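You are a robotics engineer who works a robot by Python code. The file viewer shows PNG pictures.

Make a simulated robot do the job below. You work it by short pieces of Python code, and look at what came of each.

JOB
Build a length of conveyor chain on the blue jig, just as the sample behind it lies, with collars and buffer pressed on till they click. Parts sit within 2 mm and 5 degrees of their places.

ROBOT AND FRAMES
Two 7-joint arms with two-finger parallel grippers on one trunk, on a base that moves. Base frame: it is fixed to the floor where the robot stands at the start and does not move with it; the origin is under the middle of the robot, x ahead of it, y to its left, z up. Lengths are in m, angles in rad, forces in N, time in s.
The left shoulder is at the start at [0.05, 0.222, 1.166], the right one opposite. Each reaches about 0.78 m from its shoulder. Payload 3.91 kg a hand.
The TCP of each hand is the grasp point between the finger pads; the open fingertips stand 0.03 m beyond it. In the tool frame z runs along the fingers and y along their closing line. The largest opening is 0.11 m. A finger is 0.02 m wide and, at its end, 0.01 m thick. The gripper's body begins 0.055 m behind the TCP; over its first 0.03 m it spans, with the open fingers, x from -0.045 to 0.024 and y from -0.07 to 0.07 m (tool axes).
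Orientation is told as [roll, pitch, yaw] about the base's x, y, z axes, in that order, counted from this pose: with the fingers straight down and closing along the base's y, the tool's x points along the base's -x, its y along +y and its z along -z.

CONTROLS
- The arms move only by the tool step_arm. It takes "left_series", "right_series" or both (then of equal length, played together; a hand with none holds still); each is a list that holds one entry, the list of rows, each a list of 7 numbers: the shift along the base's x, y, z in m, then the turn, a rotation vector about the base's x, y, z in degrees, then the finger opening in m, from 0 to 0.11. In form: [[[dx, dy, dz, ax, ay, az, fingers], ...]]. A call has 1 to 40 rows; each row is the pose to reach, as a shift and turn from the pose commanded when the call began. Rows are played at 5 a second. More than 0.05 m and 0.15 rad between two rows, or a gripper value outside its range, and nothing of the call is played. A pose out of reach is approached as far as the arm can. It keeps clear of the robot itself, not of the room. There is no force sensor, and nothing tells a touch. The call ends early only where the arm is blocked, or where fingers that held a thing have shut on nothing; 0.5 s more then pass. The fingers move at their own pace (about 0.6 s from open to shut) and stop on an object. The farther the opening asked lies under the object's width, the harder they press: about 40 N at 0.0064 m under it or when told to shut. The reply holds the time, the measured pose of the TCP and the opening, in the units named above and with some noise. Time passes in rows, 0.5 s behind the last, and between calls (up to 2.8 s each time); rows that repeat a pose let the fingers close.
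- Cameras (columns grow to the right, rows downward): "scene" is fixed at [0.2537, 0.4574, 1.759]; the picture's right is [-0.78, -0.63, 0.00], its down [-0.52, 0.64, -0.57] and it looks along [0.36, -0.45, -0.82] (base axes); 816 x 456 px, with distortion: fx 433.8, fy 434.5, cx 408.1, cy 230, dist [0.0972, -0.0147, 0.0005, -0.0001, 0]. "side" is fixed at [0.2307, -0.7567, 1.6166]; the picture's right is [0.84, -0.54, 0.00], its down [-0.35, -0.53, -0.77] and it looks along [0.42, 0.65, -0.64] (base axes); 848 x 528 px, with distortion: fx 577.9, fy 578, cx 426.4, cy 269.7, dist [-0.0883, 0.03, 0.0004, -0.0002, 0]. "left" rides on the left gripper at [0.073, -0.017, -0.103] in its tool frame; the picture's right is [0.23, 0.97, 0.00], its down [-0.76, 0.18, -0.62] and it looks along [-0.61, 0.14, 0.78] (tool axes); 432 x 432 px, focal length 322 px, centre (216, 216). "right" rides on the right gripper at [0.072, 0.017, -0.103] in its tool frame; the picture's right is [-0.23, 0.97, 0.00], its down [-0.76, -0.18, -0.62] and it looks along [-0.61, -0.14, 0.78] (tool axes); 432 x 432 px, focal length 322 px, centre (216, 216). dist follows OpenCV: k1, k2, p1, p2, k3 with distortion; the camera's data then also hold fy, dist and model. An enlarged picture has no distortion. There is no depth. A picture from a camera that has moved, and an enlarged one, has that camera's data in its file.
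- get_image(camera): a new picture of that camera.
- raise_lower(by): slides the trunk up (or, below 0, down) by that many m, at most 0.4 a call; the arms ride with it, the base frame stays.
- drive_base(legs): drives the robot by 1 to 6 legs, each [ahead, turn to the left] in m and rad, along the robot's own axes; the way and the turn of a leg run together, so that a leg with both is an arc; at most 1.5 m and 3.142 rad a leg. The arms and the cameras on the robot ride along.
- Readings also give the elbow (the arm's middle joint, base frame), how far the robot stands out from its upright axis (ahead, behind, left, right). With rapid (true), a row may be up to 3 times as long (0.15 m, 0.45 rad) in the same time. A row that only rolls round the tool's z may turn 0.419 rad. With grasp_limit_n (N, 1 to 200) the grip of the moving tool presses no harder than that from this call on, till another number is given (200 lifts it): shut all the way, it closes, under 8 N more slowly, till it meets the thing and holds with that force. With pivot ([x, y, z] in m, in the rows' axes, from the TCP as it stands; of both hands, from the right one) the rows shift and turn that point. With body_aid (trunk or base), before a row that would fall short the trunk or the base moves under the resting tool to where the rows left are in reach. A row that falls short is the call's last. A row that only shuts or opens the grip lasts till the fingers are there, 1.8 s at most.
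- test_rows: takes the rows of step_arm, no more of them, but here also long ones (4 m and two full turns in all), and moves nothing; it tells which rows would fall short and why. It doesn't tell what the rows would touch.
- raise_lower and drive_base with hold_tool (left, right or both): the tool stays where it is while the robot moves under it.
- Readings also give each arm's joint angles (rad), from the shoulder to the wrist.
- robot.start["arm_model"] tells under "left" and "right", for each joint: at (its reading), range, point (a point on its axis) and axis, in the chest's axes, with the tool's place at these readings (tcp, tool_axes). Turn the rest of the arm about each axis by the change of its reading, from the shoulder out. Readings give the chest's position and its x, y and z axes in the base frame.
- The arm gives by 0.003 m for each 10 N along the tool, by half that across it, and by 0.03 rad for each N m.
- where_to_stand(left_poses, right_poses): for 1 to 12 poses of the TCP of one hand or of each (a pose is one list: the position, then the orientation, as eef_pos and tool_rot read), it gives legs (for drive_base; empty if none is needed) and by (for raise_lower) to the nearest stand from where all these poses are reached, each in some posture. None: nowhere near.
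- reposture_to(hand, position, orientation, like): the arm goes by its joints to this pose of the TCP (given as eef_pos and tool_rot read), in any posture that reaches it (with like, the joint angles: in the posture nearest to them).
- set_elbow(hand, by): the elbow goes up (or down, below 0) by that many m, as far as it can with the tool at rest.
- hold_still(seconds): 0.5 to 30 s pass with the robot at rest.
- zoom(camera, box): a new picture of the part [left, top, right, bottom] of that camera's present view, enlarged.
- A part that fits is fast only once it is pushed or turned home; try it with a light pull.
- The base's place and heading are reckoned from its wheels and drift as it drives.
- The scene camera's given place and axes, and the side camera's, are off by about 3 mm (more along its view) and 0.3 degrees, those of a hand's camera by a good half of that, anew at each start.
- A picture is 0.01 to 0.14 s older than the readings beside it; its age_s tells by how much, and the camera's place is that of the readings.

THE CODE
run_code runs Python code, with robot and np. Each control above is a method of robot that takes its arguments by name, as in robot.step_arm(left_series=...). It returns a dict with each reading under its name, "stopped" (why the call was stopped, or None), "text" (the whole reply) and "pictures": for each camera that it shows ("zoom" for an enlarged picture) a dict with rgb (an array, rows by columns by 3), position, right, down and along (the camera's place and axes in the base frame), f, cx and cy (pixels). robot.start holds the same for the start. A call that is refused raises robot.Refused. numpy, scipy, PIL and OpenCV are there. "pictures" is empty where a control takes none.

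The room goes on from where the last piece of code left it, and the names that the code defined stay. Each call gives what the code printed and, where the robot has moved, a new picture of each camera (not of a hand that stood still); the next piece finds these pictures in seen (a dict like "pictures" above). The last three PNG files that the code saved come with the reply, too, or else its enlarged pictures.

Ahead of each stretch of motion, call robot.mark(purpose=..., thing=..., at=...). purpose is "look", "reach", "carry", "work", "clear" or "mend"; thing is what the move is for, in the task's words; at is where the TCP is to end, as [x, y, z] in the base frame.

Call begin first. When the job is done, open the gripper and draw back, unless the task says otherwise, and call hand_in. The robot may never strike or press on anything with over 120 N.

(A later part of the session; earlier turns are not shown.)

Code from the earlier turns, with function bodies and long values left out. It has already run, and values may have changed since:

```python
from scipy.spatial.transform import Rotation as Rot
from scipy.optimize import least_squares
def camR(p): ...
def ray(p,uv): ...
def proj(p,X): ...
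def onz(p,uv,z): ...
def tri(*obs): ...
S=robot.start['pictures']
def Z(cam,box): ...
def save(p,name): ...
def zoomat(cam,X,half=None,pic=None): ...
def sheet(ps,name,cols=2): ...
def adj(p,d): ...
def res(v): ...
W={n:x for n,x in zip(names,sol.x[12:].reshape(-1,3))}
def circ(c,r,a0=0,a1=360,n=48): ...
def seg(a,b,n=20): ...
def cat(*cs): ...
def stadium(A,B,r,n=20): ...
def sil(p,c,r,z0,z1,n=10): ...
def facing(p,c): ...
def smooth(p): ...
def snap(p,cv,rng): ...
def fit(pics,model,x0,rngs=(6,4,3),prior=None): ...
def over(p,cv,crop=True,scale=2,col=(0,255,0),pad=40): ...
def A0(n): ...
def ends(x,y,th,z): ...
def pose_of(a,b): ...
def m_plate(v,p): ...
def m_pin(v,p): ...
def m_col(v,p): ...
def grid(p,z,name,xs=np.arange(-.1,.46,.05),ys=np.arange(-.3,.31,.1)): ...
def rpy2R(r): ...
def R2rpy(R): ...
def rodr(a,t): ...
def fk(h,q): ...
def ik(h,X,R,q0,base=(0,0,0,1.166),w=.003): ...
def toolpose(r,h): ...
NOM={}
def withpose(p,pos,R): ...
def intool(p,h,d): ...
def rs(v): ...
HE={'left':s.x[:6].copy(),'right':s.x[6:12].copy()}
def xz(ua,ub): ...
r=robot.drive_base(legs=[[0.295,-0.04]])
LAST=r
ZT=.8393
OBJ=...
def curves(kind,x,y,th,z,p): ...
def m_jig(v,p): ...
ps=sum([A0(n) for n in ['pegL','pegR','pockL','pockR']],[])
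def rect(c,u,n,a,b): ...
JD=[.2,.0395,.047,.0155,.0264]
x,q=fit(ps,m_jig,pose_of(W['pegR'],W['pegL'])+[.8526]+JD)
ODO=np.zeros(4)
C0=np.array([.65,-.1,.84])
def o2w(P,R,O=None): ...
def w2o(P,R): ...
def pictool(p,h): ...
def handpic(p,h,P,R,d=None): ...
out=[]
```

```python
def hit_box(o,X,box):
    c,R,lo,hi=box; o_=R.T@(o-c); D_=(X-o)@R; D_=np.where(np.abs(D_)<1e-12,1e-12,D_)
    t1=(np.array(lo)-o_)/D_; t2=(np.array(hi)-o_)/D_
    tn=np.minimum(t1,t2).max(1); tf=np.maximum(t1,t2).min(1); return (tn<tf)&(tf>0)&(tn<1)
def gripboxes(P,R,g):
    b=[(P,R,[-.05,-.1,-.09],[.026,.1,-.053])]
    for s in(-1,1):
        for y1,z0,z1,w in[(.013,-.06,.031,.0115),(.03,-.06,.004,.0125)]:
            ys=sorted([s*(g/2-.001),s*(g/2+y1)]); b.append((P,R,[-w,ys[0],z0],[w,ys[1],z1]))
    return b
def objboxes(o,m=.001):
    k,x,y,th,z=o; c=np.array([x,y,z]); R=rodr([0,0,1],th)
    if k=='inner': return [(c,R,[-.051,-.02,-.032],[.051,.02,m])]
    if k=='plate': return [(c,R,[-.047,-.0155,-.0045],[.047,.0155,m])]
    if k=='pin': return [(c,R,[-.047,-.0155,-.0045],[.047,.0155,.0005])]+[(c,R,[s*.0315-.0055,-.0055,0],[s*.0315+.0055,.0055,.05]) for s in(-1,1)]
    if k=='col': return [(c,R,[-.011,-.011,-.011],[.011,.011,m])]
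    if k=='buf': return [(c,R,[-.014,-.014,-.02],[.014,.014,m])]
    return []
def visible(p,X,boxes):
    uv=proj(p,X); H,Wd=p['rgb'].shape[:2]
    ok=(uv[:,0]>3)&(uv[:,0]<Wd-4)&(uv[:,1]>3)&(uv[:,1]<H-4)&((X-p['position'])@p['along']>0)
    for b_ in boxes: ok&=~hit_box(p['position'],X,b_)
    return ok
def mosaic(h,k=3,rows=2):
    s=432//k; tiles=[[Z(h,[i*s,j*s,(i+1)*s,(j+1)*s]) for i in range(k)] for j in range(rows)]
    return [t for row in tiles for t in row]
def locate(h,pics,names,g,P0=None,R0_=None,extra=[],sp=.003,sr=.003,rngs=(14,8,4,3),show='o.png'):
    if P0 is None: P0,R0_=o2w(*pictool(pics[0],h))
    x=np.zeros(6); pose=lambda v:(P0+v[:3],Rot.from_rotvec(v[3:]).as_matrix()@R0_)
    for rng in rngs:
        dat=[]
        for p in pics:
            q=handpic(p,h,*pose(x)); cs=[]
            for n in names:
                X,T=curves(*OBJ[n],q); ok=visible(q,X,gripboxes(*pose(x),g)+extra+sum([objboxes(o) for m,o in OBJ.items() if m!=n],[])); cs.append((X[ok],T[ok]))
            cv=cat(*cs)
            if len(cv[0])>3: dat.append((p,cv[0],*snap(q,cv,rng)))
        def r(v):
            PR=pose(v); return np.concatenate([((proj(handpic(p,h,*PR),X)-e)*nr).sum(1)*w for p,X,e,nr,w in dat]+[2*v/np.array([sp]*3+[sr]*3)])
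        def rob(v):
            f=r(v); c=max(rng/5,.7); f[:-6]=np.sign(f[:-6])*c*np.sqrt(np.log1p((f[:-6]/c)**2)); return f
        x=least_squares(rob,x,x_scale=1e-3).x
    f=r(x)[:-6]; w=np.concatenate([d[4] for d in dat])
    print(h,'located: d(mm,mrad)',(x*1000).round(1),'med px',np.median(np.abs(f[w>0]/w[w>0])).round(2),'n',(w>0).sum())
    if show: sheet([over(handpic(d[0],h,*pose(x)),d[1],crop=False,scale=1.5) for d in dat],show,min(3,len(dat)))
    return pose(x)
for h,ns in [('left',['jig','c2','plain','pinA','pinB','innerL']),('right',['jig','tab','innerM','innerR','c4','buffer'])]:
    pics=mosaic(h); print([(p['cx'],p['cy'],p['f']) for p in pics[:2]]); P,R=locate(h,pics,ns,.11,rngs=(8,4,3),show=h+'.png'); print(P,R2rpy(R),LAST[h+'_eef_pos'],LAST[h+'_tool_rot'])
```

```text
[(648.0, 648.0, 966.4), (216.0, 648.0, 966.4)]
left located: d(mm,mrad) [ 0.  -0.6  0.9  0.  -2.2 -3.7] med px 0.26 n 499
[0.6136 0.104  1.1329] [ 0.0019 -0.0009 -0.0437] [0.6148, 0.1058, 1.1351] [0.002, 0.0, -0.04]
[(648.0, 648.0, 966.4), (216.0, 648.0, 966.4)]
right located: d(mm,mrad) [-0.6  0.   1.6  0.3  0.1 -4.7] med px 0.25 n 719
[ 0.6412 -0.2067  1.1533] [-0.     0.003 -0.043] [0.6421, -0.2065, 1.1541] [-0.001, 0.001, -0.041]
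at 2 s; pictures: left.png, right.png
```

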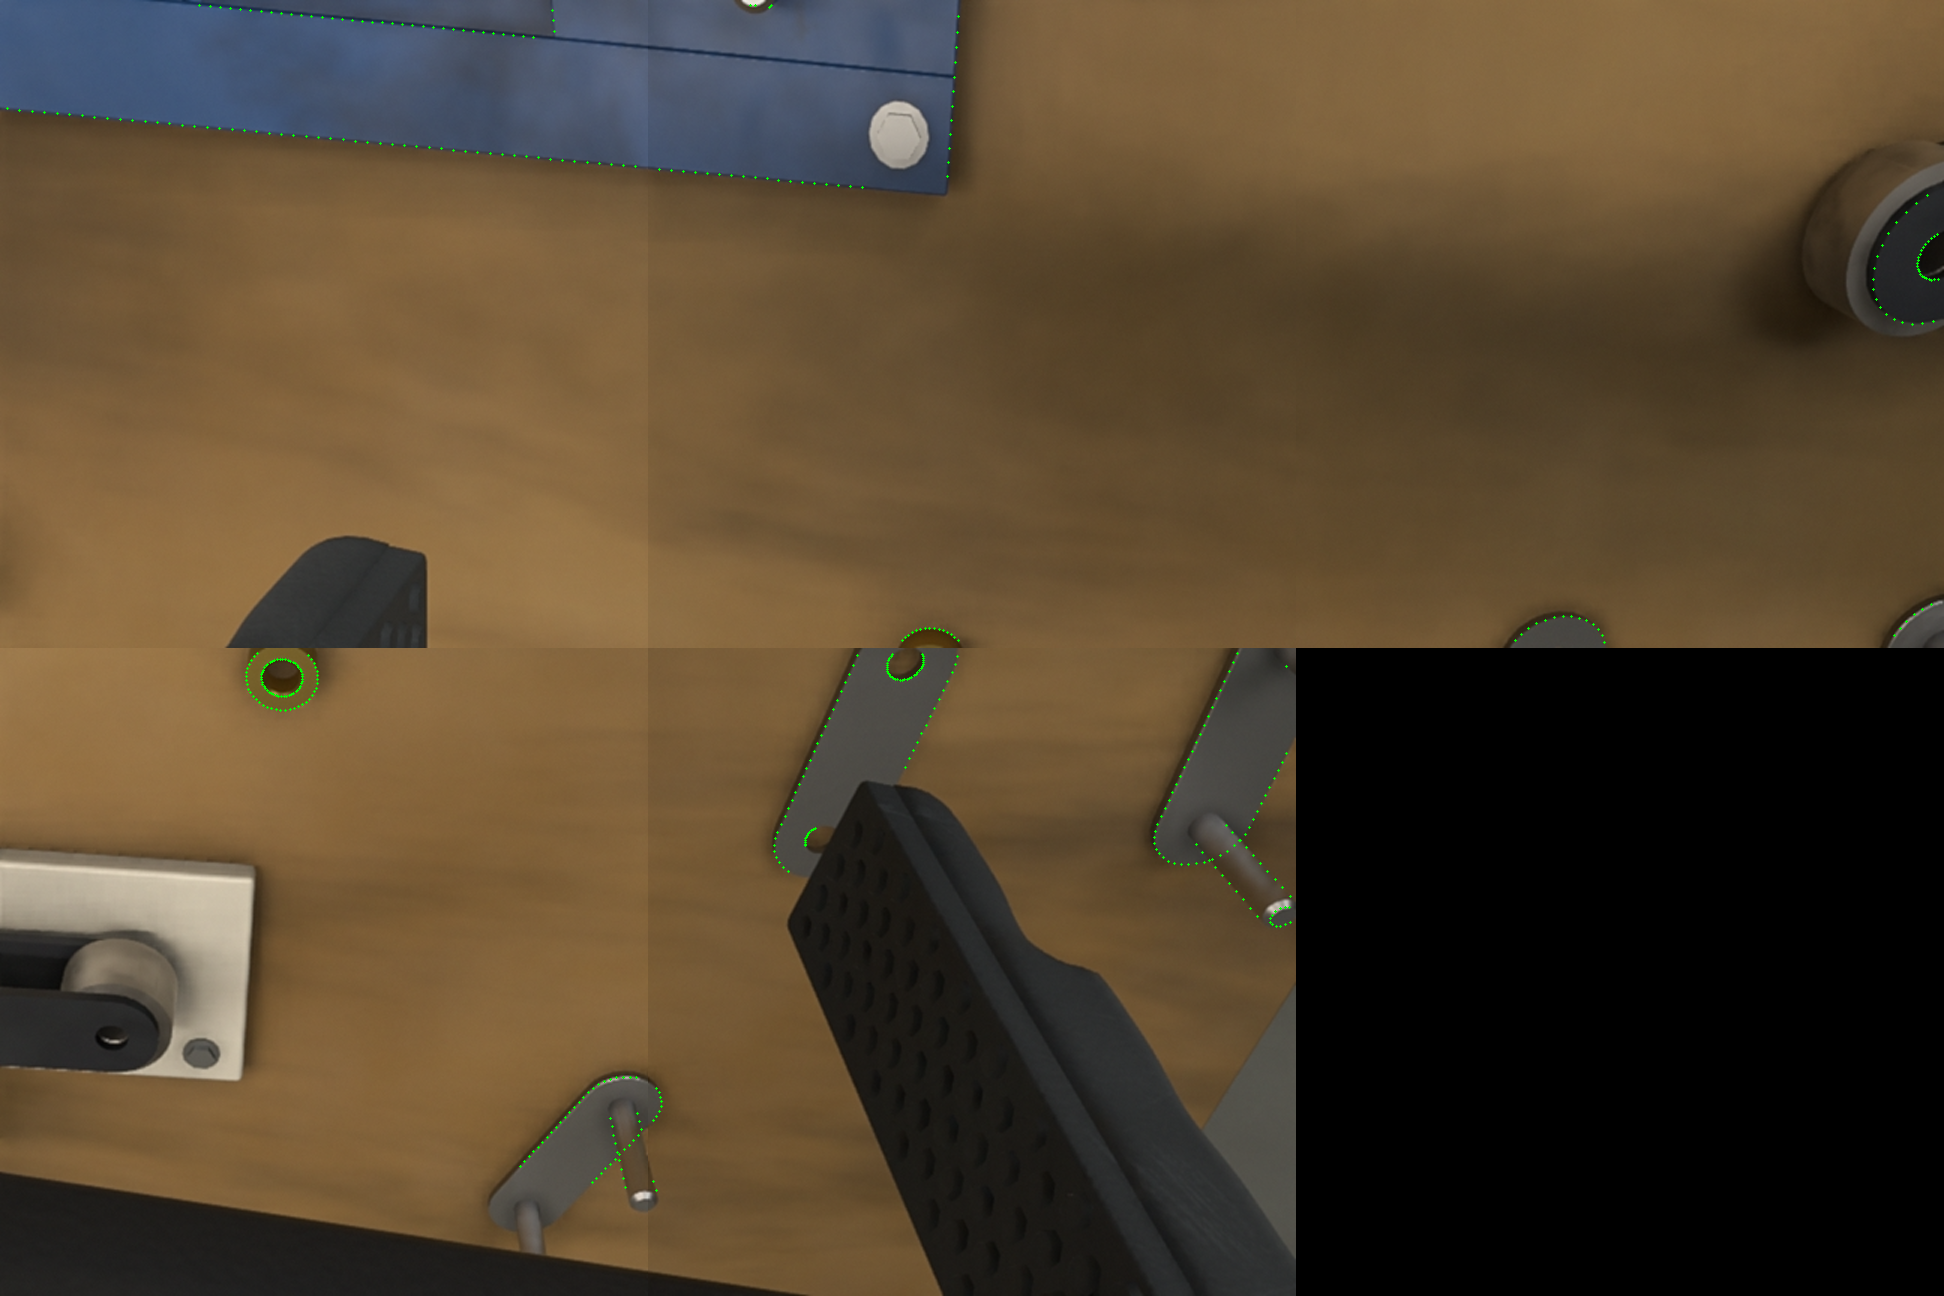

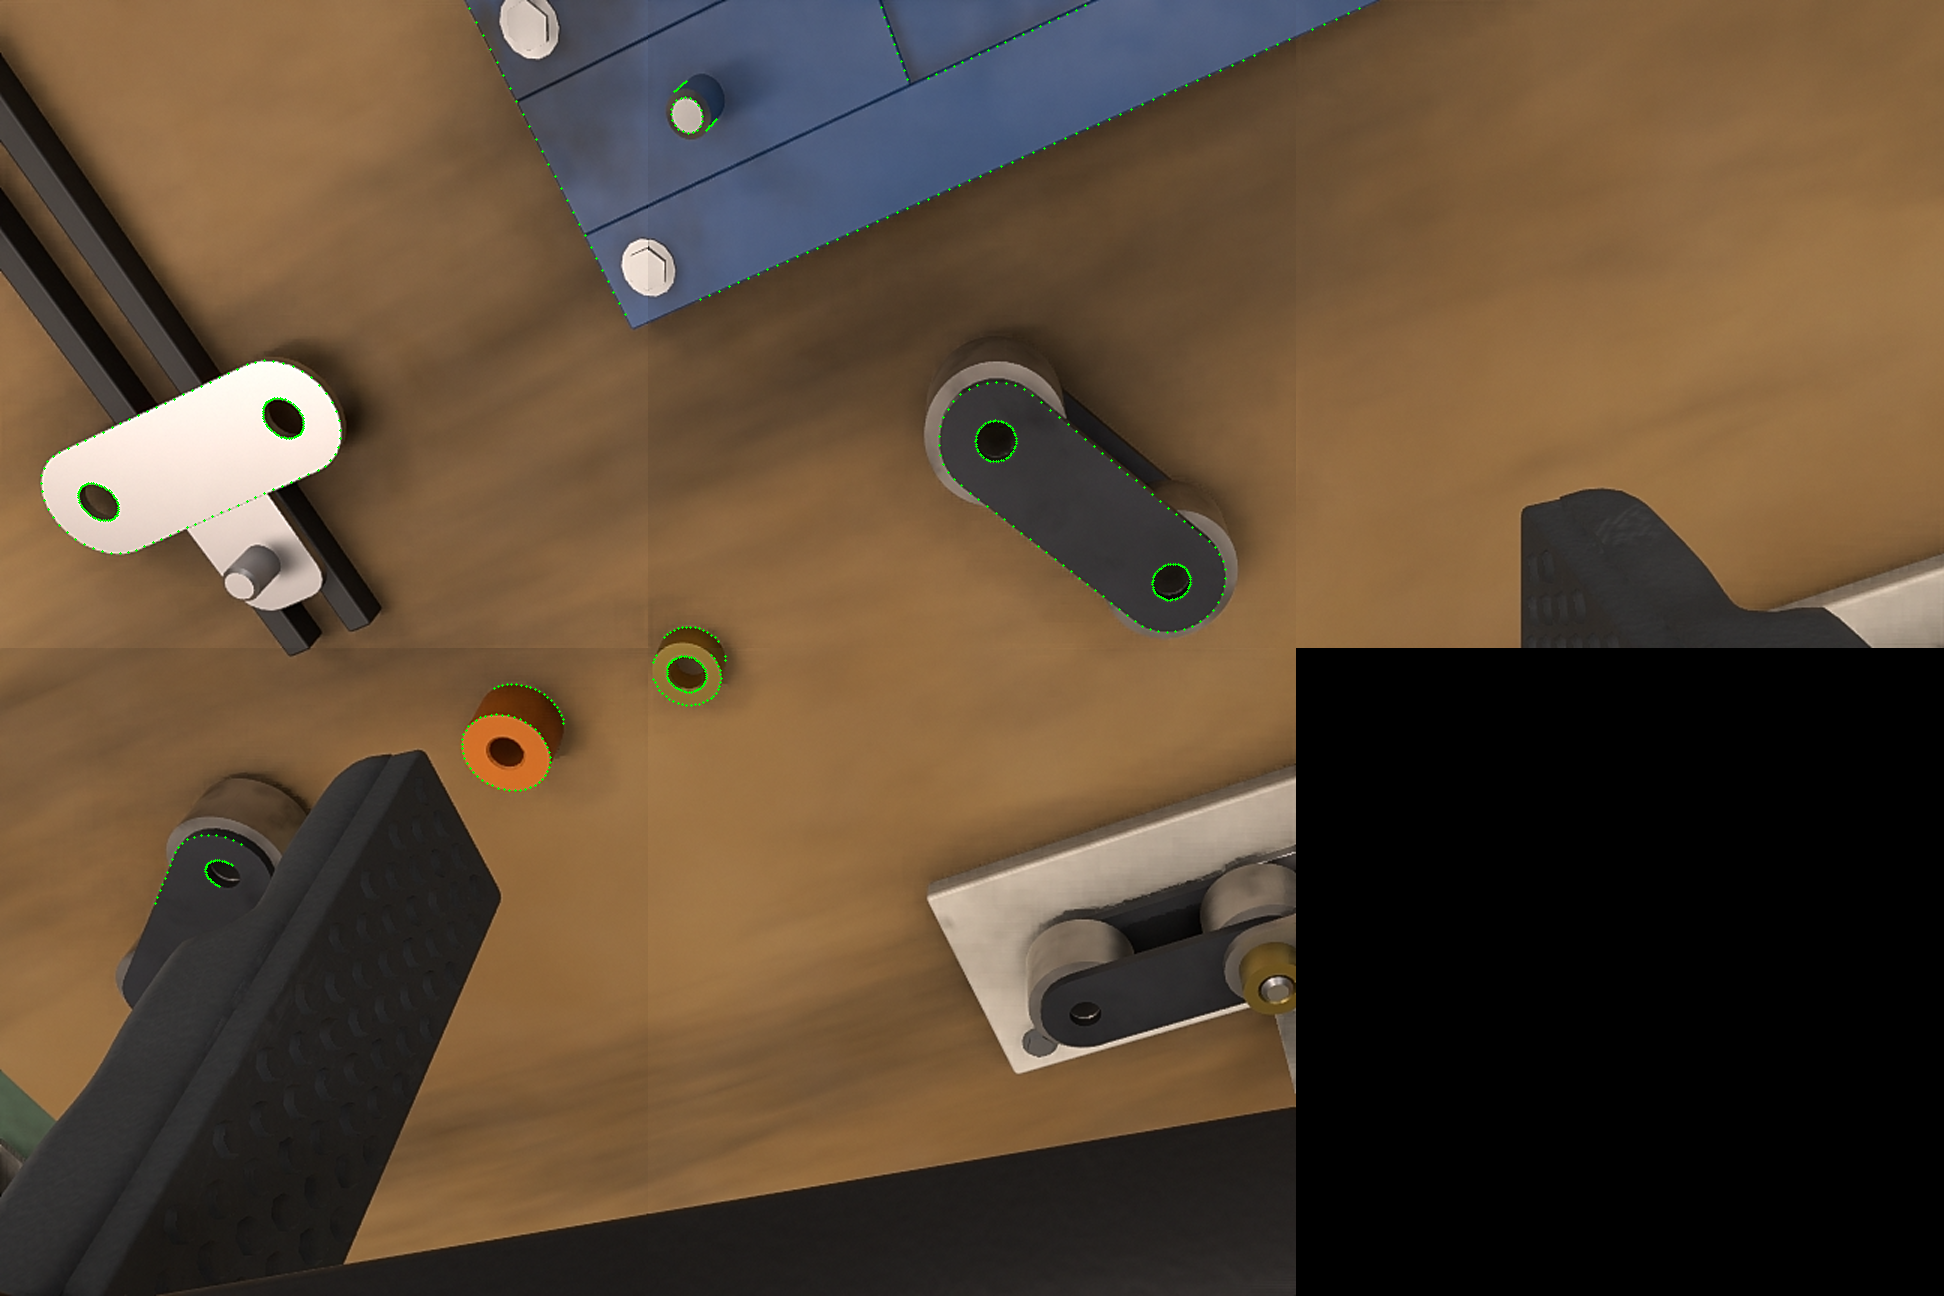

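```python
ODO[:]=[-.001,-.0008,-.0008,-.003]
EST={'left':(np.array([.6136,.104,1.1333]),rpy2R([.0005,0,-.043])),'right':(np.array([.6412,-.2067,1.1533]),rpy2R([0,.0005,-.043]))}
GRIP={'left':.11,'right':.11}
def path(P0,R0_,g0,pts,R1=None,g1=None,rad=.04,v=.04,acc=.011,w=.135,rs=(0,1),gs=(0,.6),vend=None):
    R1=R0_ if R1 is None else R1; g1=g0 if g1 is None else g1
    K=[np.array(P0,float)]+[np.array(p,float) for p in pts]; pl=[K[0]]
    for i in range(1,len(K)-1):
        a_,b_=K[i-1]-K[i],K[i+1]-K[i]; la,lb=np.linalg.norm(a_),np.linalg.norm(b_); rr=rad[i-1] if isinstance(rad,(list,tuple)) else rad
        ra=min(rr,la*(.5 if i>1 else .99)); rb=min(rr,lb*(.5 if i<len(K)-2 else .99))
        A_,B_=K[i]+a_/la*ra,K[i]+b_/lb*rb
        pl+=[(1-t)**2*A_+2*t*(1-t)*K[i]+t*t*B_ for t in np.linspace(0,1,15)]
    pl=np.array(pl+[K[-1]]); s=np.r_[0,np.cumsum(np.linalg.norm(np.diff(pl,axis=0),axis=1))]; L=max(s[-1],1e-6)
    u=np.linspace(0,1,801); Pp=np.array([np.interp(u*L,s,pl[:,k]) for k in range(3)]).T
    def ramp(a_,b_):
        t=np.clip((u-a_)/(b_-a_),0,1); e=.15; return np.where(t<e,t*t/(2*e),np.where(t>1-e,1-e-(1-t)**2/(2*e),t-e/2))/(1-e)
    rv=Rot.from_matrix(R1@R0_.T).as_rotvec(); fr=ramp(*rs); fg=ramp(*gs)
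    ds=np.maximum(L/800,np.diff(fr)*np.linalg.norm(rv)*v/w); S_=np.r_[0,np.cumsum(ds)]; Sm=(S_[1:]+S_[:-1])/2
    vel=np.minimum(v,np.sqrt(2*acc*np.minimum(Sm,S_[-1]-Sm))); T=np.r_[0,np.cumsum(ds/vel)]
    n=int(np.ceil(T[-1])); uu=np.interp(np.arange(1,n+1)*T[-1]/n,T,u)
    return [(np.array([np.interp(x,u,Pp[:,k]) for k in range(3)]),Rot.from_rotvec(rv*np.interp(x,u,fr)).as_matrix()@R0_,g0+(g1-g0)*np.interp(x,u,fg)) for x in uu]
def torows(h,seq):
    P0,R0_=EST[h]; Rz=rodr([0,0,1],ODO[3]).T
    return [[*map(float,Rz@(P-P0)),*map(float,np.degrees(Rz@Rot.from_matrix(R@R0_.T).as_rotvec())),float(np.clip(g,0,.11))] for P,R,g in seq]
def plan(h,pts,R1=None,g1=None,**k): return path(*EST[h],GRIP[h],pts,R1,g1,**k)
def test(h,seq): r=robot.test_rows(**{h+'_series':[torows(h,seq)]}); print(len(seq),'rows:',r['text']); return r
def report(h,r):
    P,R=o2w(*toolpose(r,h)); print(h,'t',r['time_s'],'stop',r['stopped'],'| at',P,'err mm',((P-EST[h][0])*1000).round(1),'mrad',(Rot.from_matrix(R@EST[h][1].T).as_rotvec()*1000).round(0),'open',r[h+'_opening'],'q',r[h+'_joint angles'],'chest',r['chest position'])
def play(h,seq,**k):
    global LAST
    r=robot.step_arm(**{h+'_series':[torows(h,seq)]},**k); LAST=r
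    EST[h]=(seq[-1][0].copy(),seq[-1][1].copy()); GRIP[h]=seq[-1][2]; report(h,r)
    if r['stopped']: print(r['text'])
    return r
def yawR(a,pitch=0): return rpy2R([0,pitch,a])
o=OBJ['pinB']; G=np.array([o[1],o[2],.894]); RG=yawR(o[3]-np.pi/2)
seq=plan('left',[G+[0,0,.09],G+[0,0,.04]],RG,.095,rad=.08,rs=(0,.92)); r=test('left',seq); print(r.keys())
```

```text
16 rows: every row is in reach
dict_keys(['stopped', 'text', 'every row is in reach', 'pictures'])
at 2 s; pictures: scene, side
```

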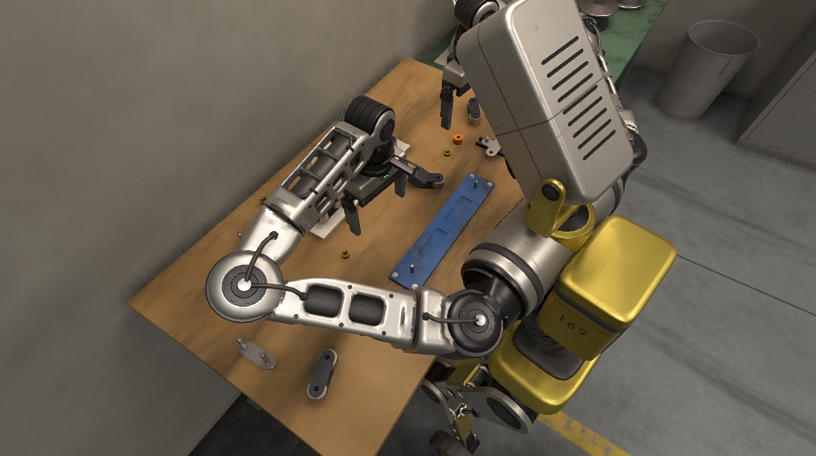

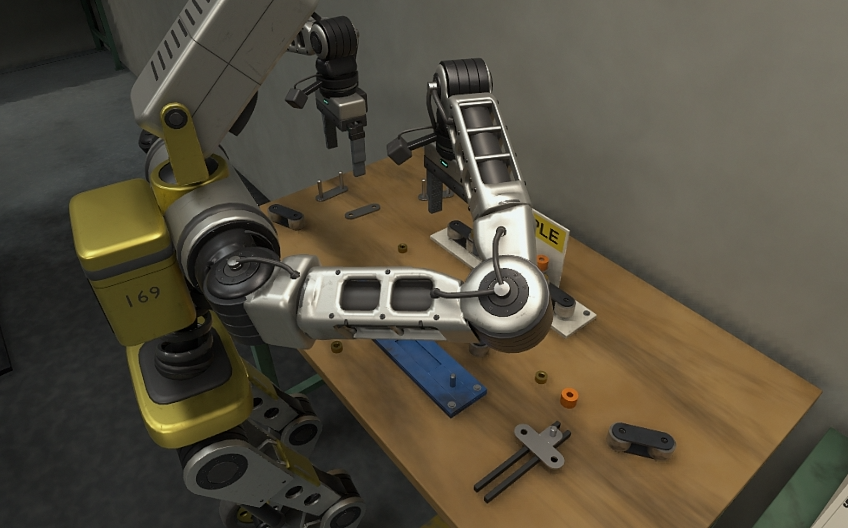

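```python
def mark(pu,th,at): robot.mark(purpose=pu,thing=th,at=[float(x) for x in w2o(np.array(at,float),np.eye(3))[0]])
mark('reach','pin link',G); play('left',seq)
pics=mosaic('left'); P,R=locate('left',pics,['pinB','plain','innerL','c2','pinA','jig'],.095)
def cmp(h,P,R): print(' vision',P,'minus EST mm',((P-EST[h][0])*1000).round(1),'mrad',(Rot.from_matrix(R@EST[h][1].T).as_rotvec()*1000).round(1))
cmp('left',P,R)
```

```text
left t 6.0 stop None | at [0.7069 0.4096 0.9338] err mm [ 2.1  0.3 -0.2] mrad [1. 3. 1.] open 0.095 q [1.442, 1.393, -1.567, 1.738, 1.529, -1.456, -1.033] chest [0.2922, -0.0061, 1.1678]
left located: d(mm,mrad) [-1.7 -1.1  2.1  0.5 -0.2 -0.2] med px 0.27 n 196
 vision [0.7059 0.4091 0.9343] minus EST mm [ 1.1 -0.2  0.3] mrad [-1.   0.5  0.6]
at 6 s; pictures: scene, left, side, o.png
```

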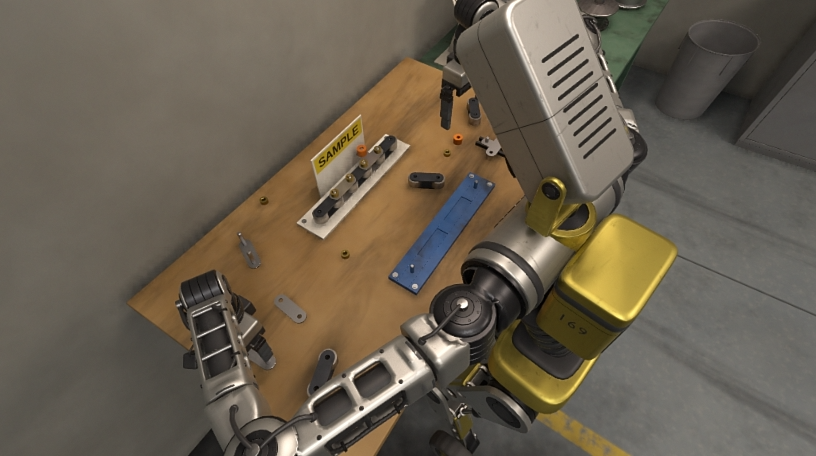

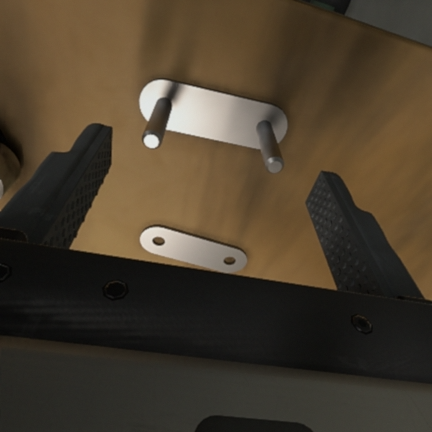

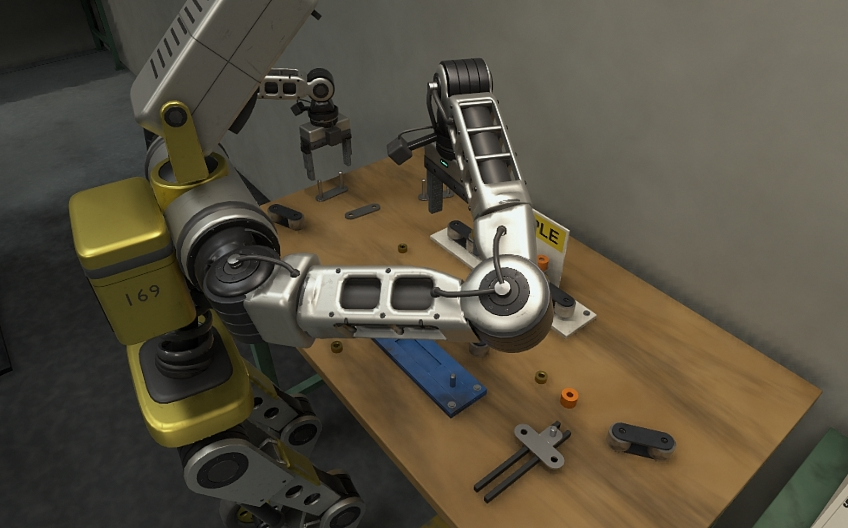

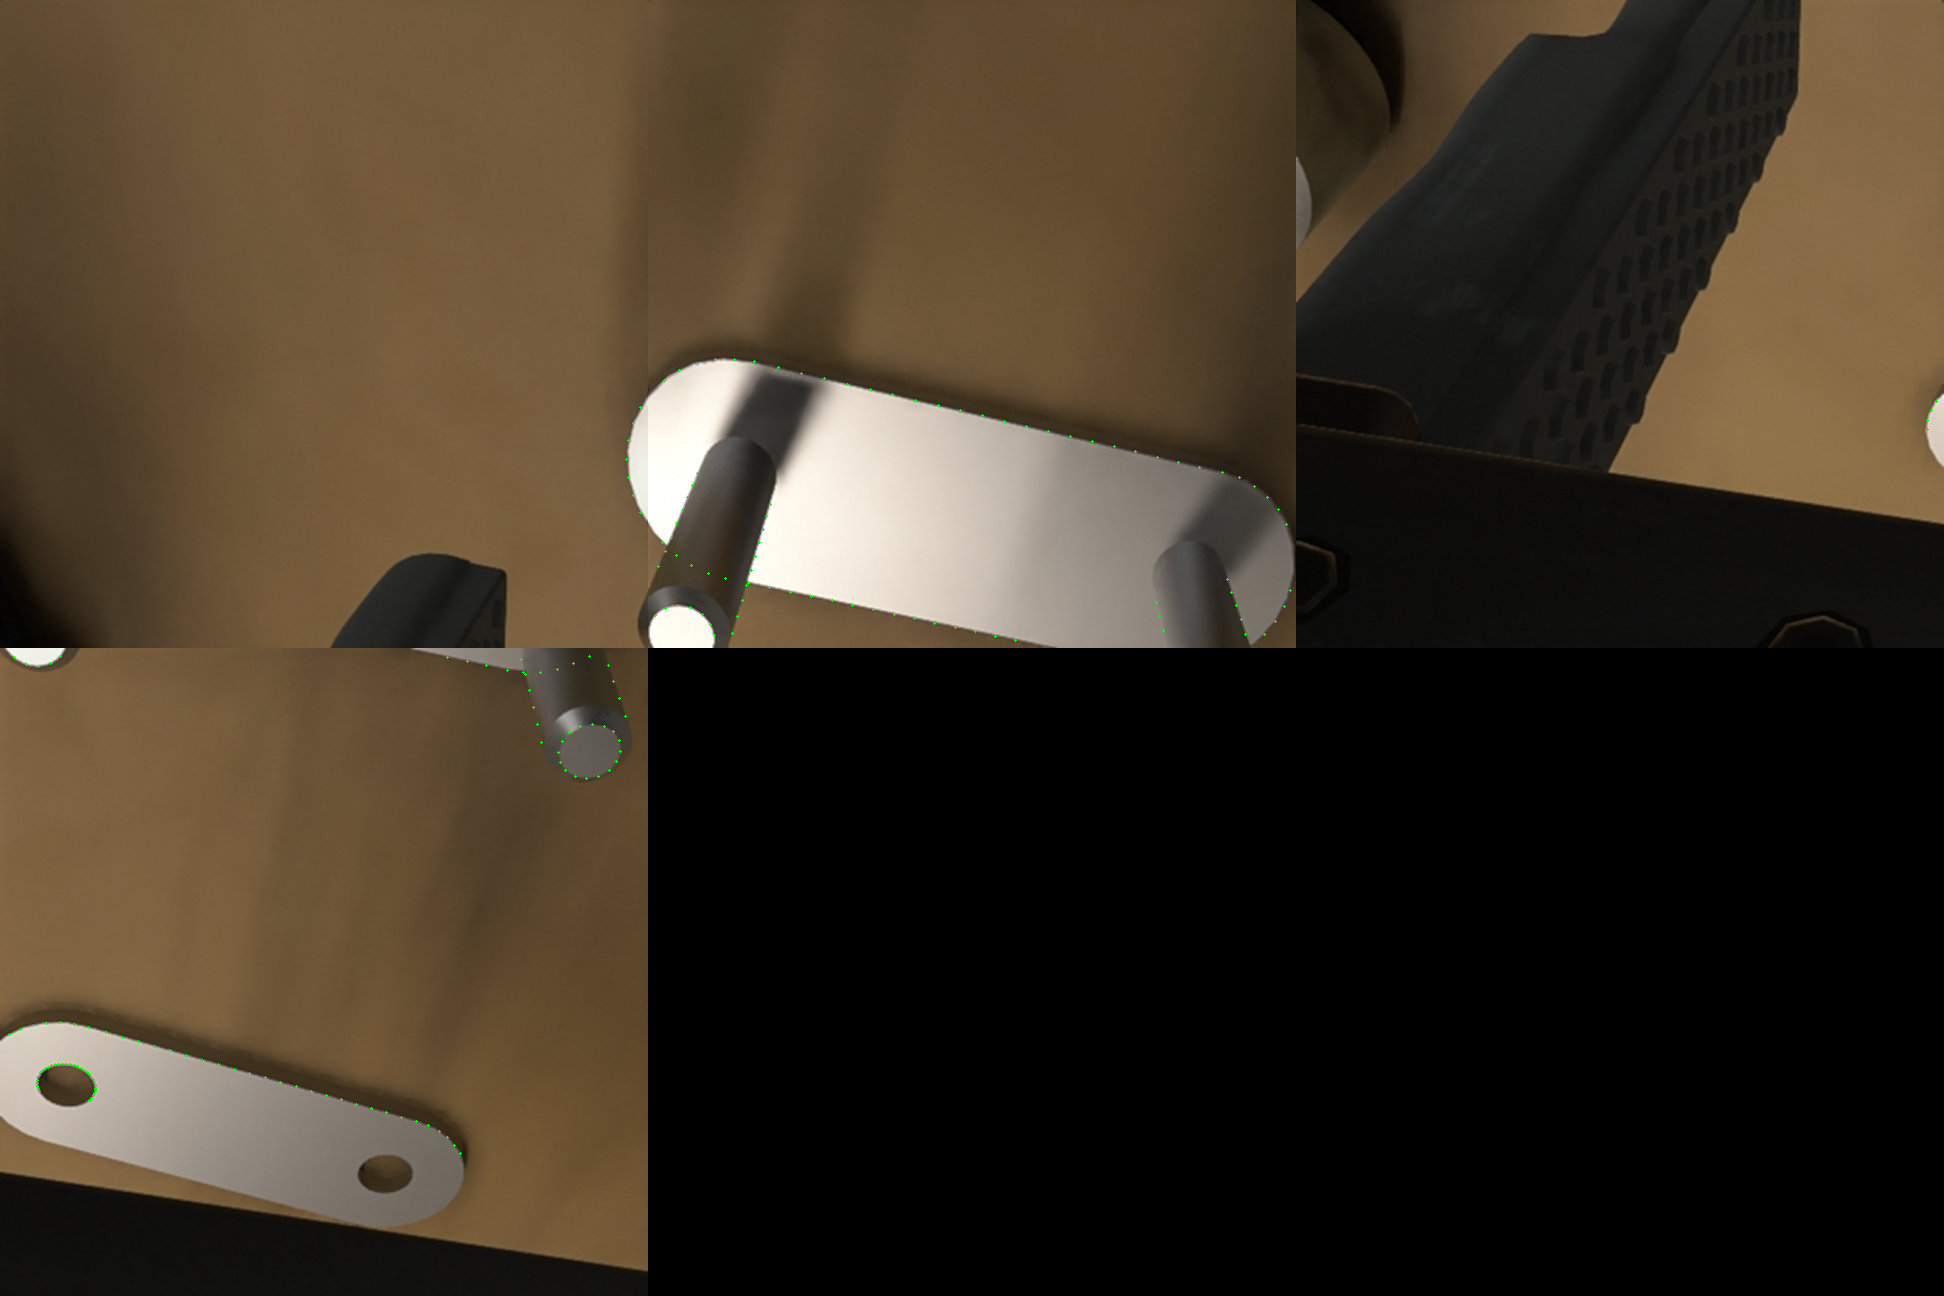

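```python
def gripboxes(P,R,g):
    b=[(P,R,[-.05,-.1,-.09],[.0245,.1,-.0545])]
    for s in(-1,1):
        for y1,z0,z1,w in[(.012,-.06,.0305,.011),(.03,-.06,.004,.012)]:
            ys=sorted([s*(g/2-.0003),s*(g/2+y1)]); b.append((P,R,[-w,ys[0],z0],[w,ys[1],z1]))
    return b
def inframe(p,Po,Ro): return withpose(p,Ro.T@(p['position']-Po),Ro.T@camR(p))
def objfit(kind,pics,Po,Ro,boxes=[],sp=(.003,)*3,sr=(.01,.01,.03),rngs=(14,8,4,3),show='h.png',crop=False):
    x=np.zeros(6); pose=lambda v:(Po+v[:3],Rot.from_rotvec(v[3:]).as_matrix()@Ro)
    for rng in rngs:
        dat=[]
        for p in pics:
            Pq,Rq=pose(x); q=inframe(p,Pq,Rq); X,T=curves(kind,0,0,0,0,q) if isinstance(kind,str) else kind(q)
            ok=visible(p,X@Rq.T+Pq,boxes)
            if ok.sum()>3: dat.append((p,X[ok],*snap(q,(X[ok],T[ok]),rng)))
        def r(v):
            PR=pose(v); return np.concatenate([((proj(inframe(p,*PR),X)-e)*nr).sum(1)*w for p,X,e,nr,w in dat]+[2*v/np.r_[sp,sr]])
        def rob(v):
            f=r(v); c=max(rng/5,.7); f[:-6]=np.sign(f[:-6])*c*np.sqrt(np.log1p((f[:-6]/c)**2)); return f
        x=least_squares(rob,x,x_scale=1e-3).x
    f=r(x)[:-6]; w=np.concatenate([d[4] for d in dat])
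    print(' objfit d(mm,mrad)',(x*1000).round(1),'med px',np.median(np.abs(f[w>0]/w[w>0])).round(2),'n',(w>0).sum())
    if show: sheet([over(inframe(d[0],*pose(x)),d[1],crop=crop,scale=2 if crop else 1.5) for d in dat],show,min(3,len(dat)))
    return pose(x)
def objpose(o): return np.array([o[1],o[2],o[4]]),rodr([0,0,1],o[3])
def hz(h,X,half=72,PR=None):
    PR=PR or EST[h]; return zoomat(h,X,half=half,pic=handpic(S[h],h,*PR))
HELD={}
def inhand(h,kind,pts,g,Po=None,Ro=None,half=72,**k):
    P,R=EST[h]
    if Po is None: Po,Ro=P+R@HELD[h][0],R@HELD[h][1]
    pics=[handpic(hz(h,Po+Ro@np.array(q),half),h,P,R) for q in pts]
    Po,Ro=objfit(kind,pics,Po,Ro,gripboxes(P,R,g),**k); HELD[h]=(R.T@(Po-P),R.T@Ro)
    print(' in tool mm',(HELD[h][0]*1000).round(2),'world',Po,'rpy deg',Rot.from_matrix(Ro).as_euler('xyz',degrees=True).round(2)); return Po,Ro
def griprow(seq,g): return seq+[(seq[-1][0],seq[-1][1],g)]
EST['left']=(P,R)
play('left',griprow(plan('left',[G],RG,.09,acc=.008),0.0),grasp_limit_n=25)
inhand('left','pin',[(-.03,0,.02),(.03,0,.02)],.073,*objpose(OBJ['pinB']))
```

```text
left t 8.1 stop None | at [0.7052 0.4097 0.8942] err mm [0.4 0.4 0.2] mrad [0. 5. 1.] open 0.0725 q [1.358, 1.375, -1.6, 1.712, 1.497, -1.346, -1.033] chest [0.2923, -0.0061, 1.1678]
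 objfit d(mm,mrad) [ 0.2 -0.6 -0.2  3.8 -3.5  1.5] med px 0.46 n 127
 in tool mm [-0.66  0.11 51.1 ] world [0.705  0.4087 0.8429] rpy deg [ 0.18 -0.23  8.49]
at 8 s; pictures: scene, left, side, h.png
```

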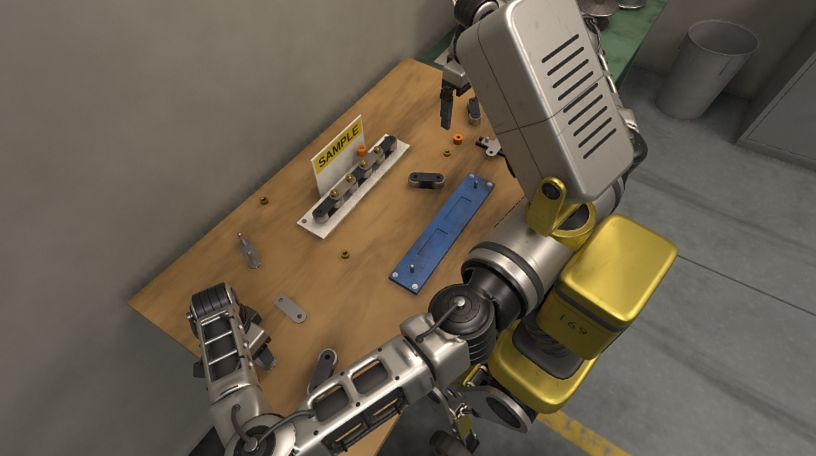

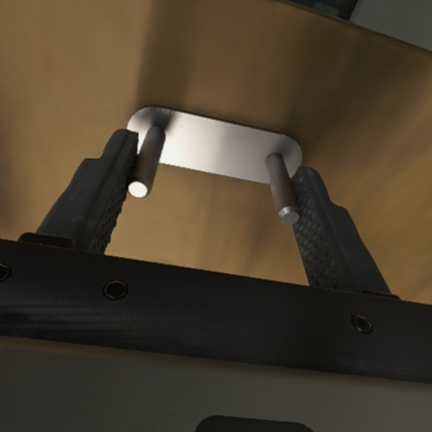

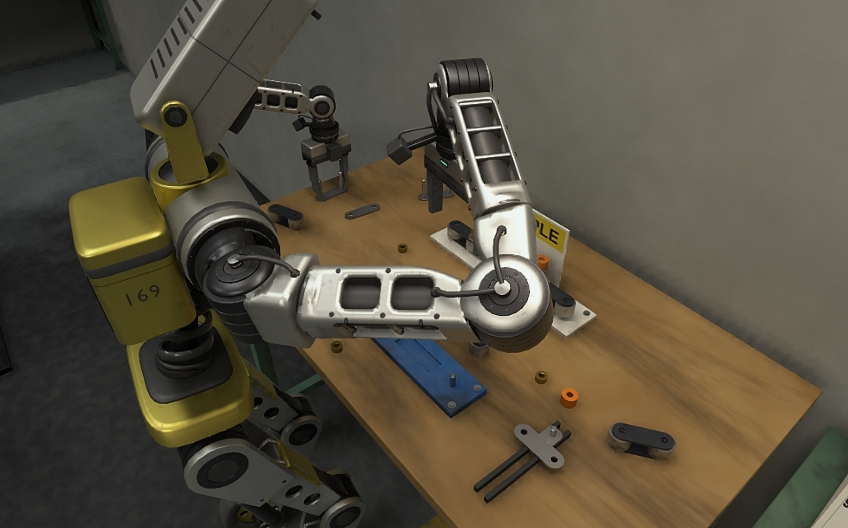

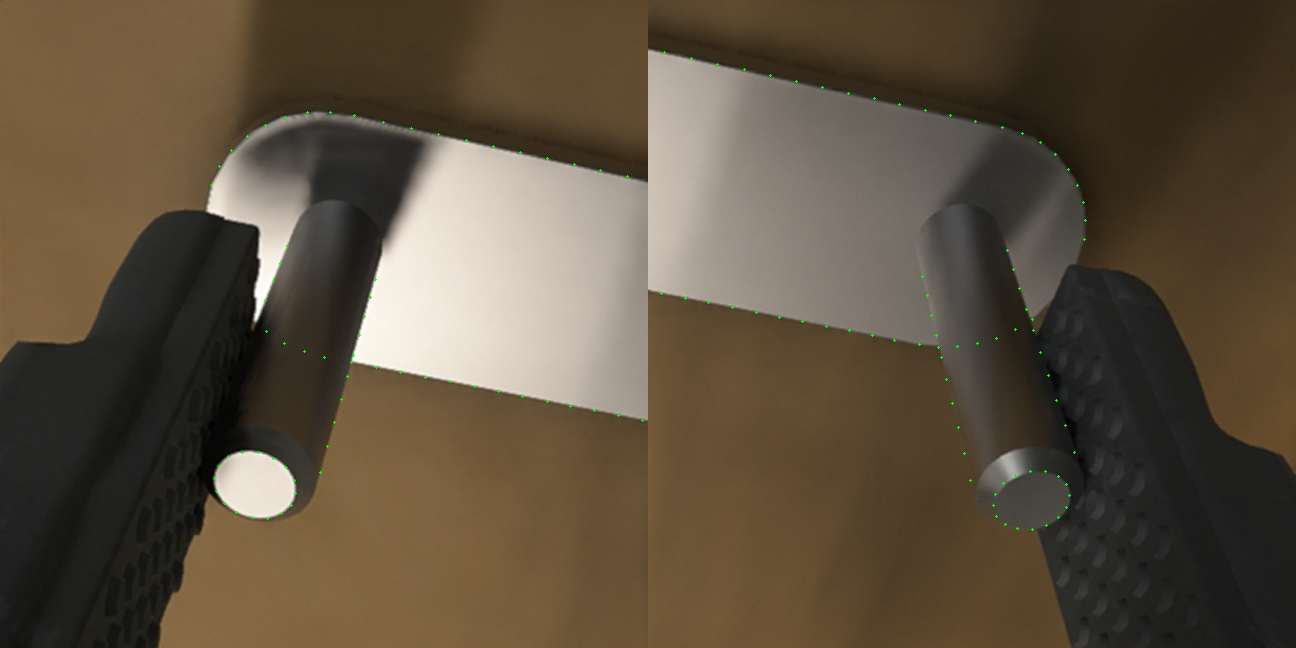

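```python
P,R=EST['left']; Po,Ro=objpose(OBJ['pinB'])
pp=[handpic(hz('left',Po+Ro@np.array(q),72),'left',P,R) for q in [(-.03,0,.02),(.03,0,.02)]]
def m_pin(v,p):
    A,B=ends(*v[:4]); X,T=stadium(A,B,v[4],30)
    return cat((X,T),sil(p,A,v[5],v[3]+.003,v[6]-.003,16),sil(p,B,v[5],v[3]+.003,v[6]-.003,16),circ([*A[:2],v[6]],v[7],n=30),circ([*B[:2],v[6]],v[7],n=30))
x,q=fit(pp,m_pin,[.705,.4087,.148,.8429,.015,.005,.8921,.0035],rngs=(8,5,3)); print(x*1000,q)
sheet([over(p,m_pin(x,p),crop=False,scale=2) for p in pp],'h.png')
JC=np.array([OBJ['jig'][1],OBJ['jig'][2],OBJ['jig'][4]]); JT=OBJ['jig'][3]; JU=np.array([np.cos(JT),np.sin(JT),0]); JN=np.array([JU[1],-JU[0],0]); UP=np.array([0,0,1.])
def toolfor(h,Po,Ro):
    R=Ro@HELD[h][1].T; return Po-R@HELD[h][0],R
for s_ in(1,-1):
    T,RT=toolfor('left',JC+s_*.063*JU,rodr(UP,JT)); print(T,R2rpy(RT))
    seq=plan('left',[G+.085*UP,T+.07*UP,T+.016*UP],RT,rad=.05,rs=(.06,.92)); test('left',seq)
```

```text
[704.8903 408.8393 145.495  843.2791  14.7527   4.9551 892.3193   3.4329] (0.27, 224, 488)
[ 0.5812 -0.0429  0.904 ] [-0.004  -0.0032  0.0981]
19 rows: every row is in reach
[ 0.5937 -0.1683  0.904 ] [-0.004  -0.0032  0.0981]
21 rows: left hand would fall short: row 18, 19, 20, 21 (row 18: the arm would meet the other arm; short by 0.038 m and 0.017 rad; another posture of the arm reaches the last pose; with body_aid the robot looks for a place from which the rows are in reach)
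at 8 s; pictures: scene, side, h.png
```

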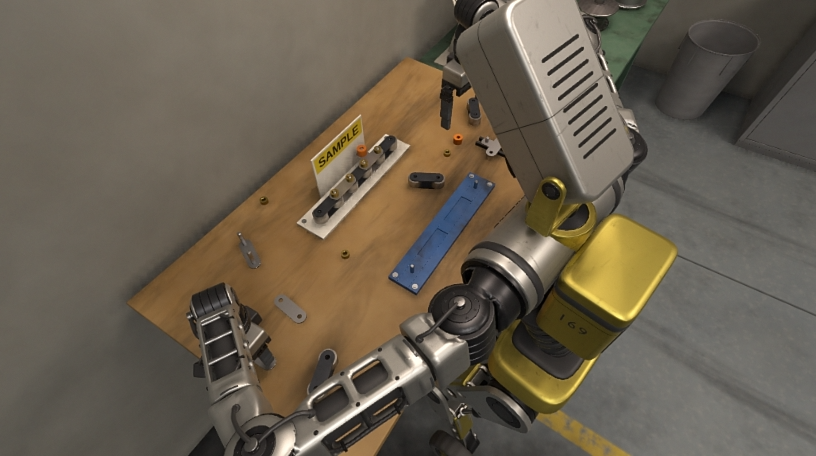

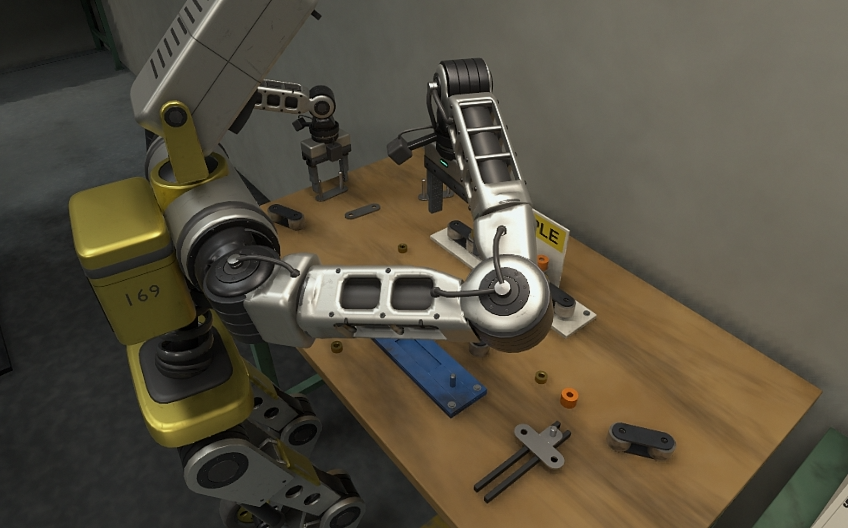

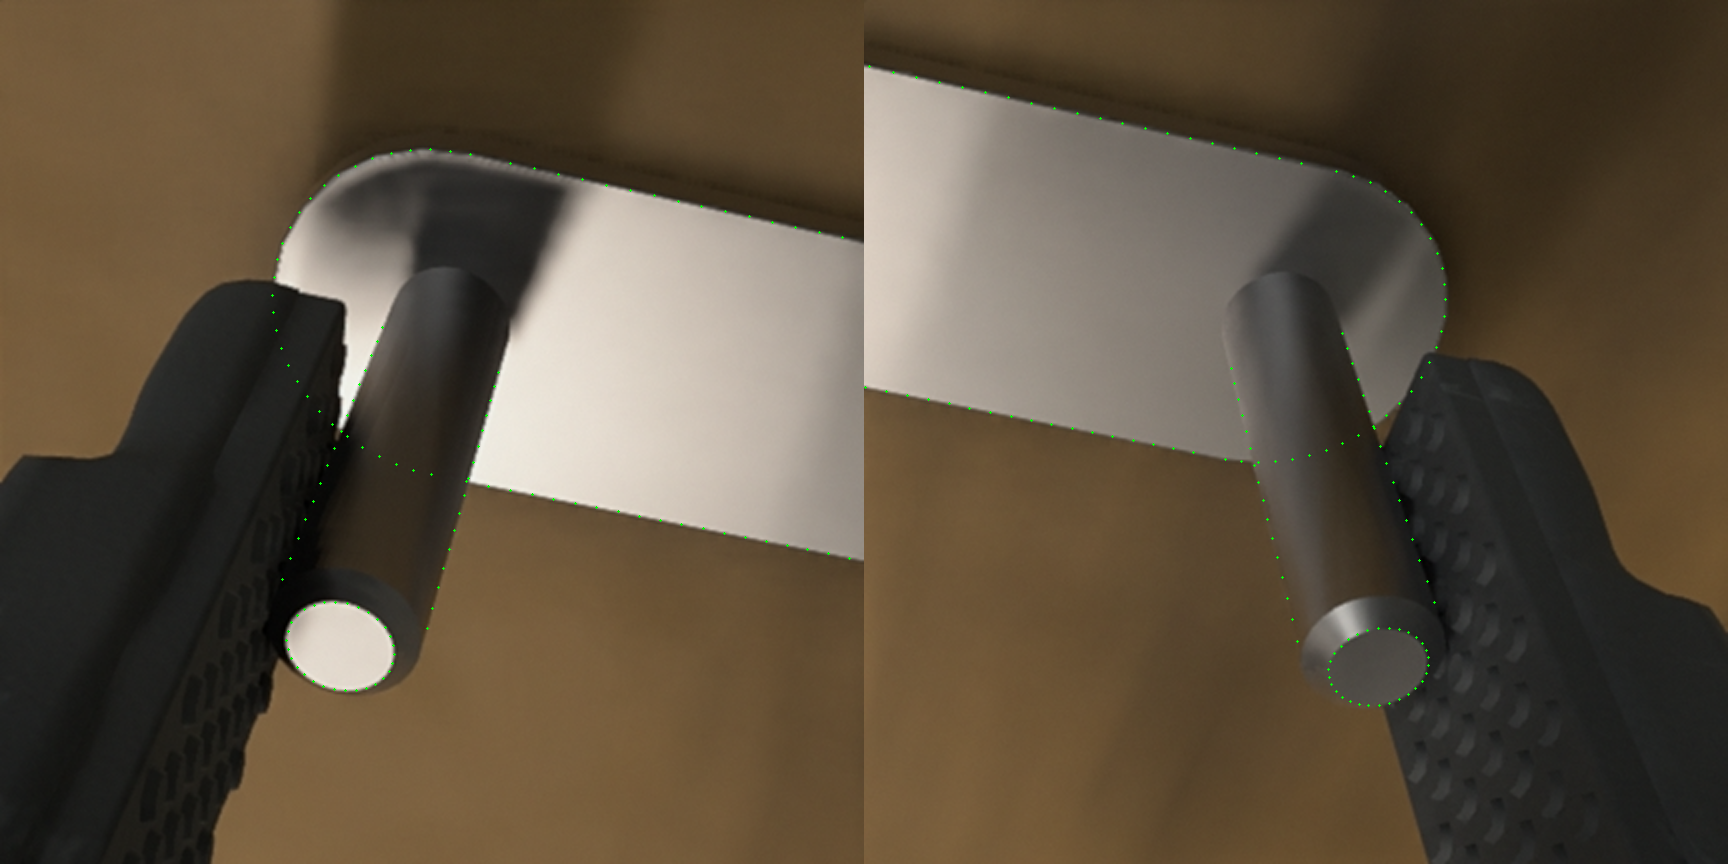

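```python
_curves=curves
def curves(kind,x,y,th,z,p):
    if kind=='pin': return m_pin([x,y,th,z,.01475,.00497,z+.049,.00345],p)
    return _curves(kind,x,y,th,z,p)
inhand('left','pin',[(-.03,0,.02),(.03,0,.02)],.073,*objpose(OBJ['pinB']),show=None)
del OBJ['pinB']
o=OBJ['innerR']; GR=np.array([o[1],o[2],ZT+.04]); RGR=yawR(o[3])
seq=plan('right',[GR+.085*UP,GR+.036*UP],RGR,.055,rad=.08,rs=(0,.92)); r=test('right',seq)
if 'every row is in reach' in r['text']:
    mark('reach','inner link',GR); play('right',seq)
    T,RT=toolfor('left',JC-.063*JU,rodr(UP,JT))
    seq=plan('left',[G+.085*UP,T+.07*UP,T+.014*UP],RT,rad=.05,rs=(.06,.92)); r=test('left',seq)
    if 'every row is in reach' in r['text']:
        mark('carry','pin link',T); play('left',seq)
```

```text
objfit d(mm,mrad) [ 0.2 -0.5  0.2  1.8 -3.  -0. ] med px 0.25 n 207
 in tool mm [-0.47  0.1  50.74] world [0.705  0.4088 0.8433] rpy deg [ 0.08 -0.19  8.4 ]
15 rows: every row is in reach
right t 11.5 stop None | at [ 0.7815 -0.5148  0.9139] err mm [-0.1 -0.6 -1.4] mrad [-4. -5. -2.] open 0.054 q [1.494, 1.007, -1.669, 0.997, -1.518, 1.407, -2.323] chest [0.2931, -0.0048, 1.1656]
21 rows: every row is in reach
left t 16.1 stop None | at [ 0.5951 -0.1673  0.917 ] err mm [ 1.1  0.9 -0.6] mrad [ 3. -0.  2.] open 0.0724 q [1.463, -0.222, -1.677, 1.496, 1.47, -1.48, 1.873] chest [0.2932, -0.0063, 1.1671]
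at 16 s; pictures: scene, right, left, side, 093_zoom.png, 094_zoom.png
```

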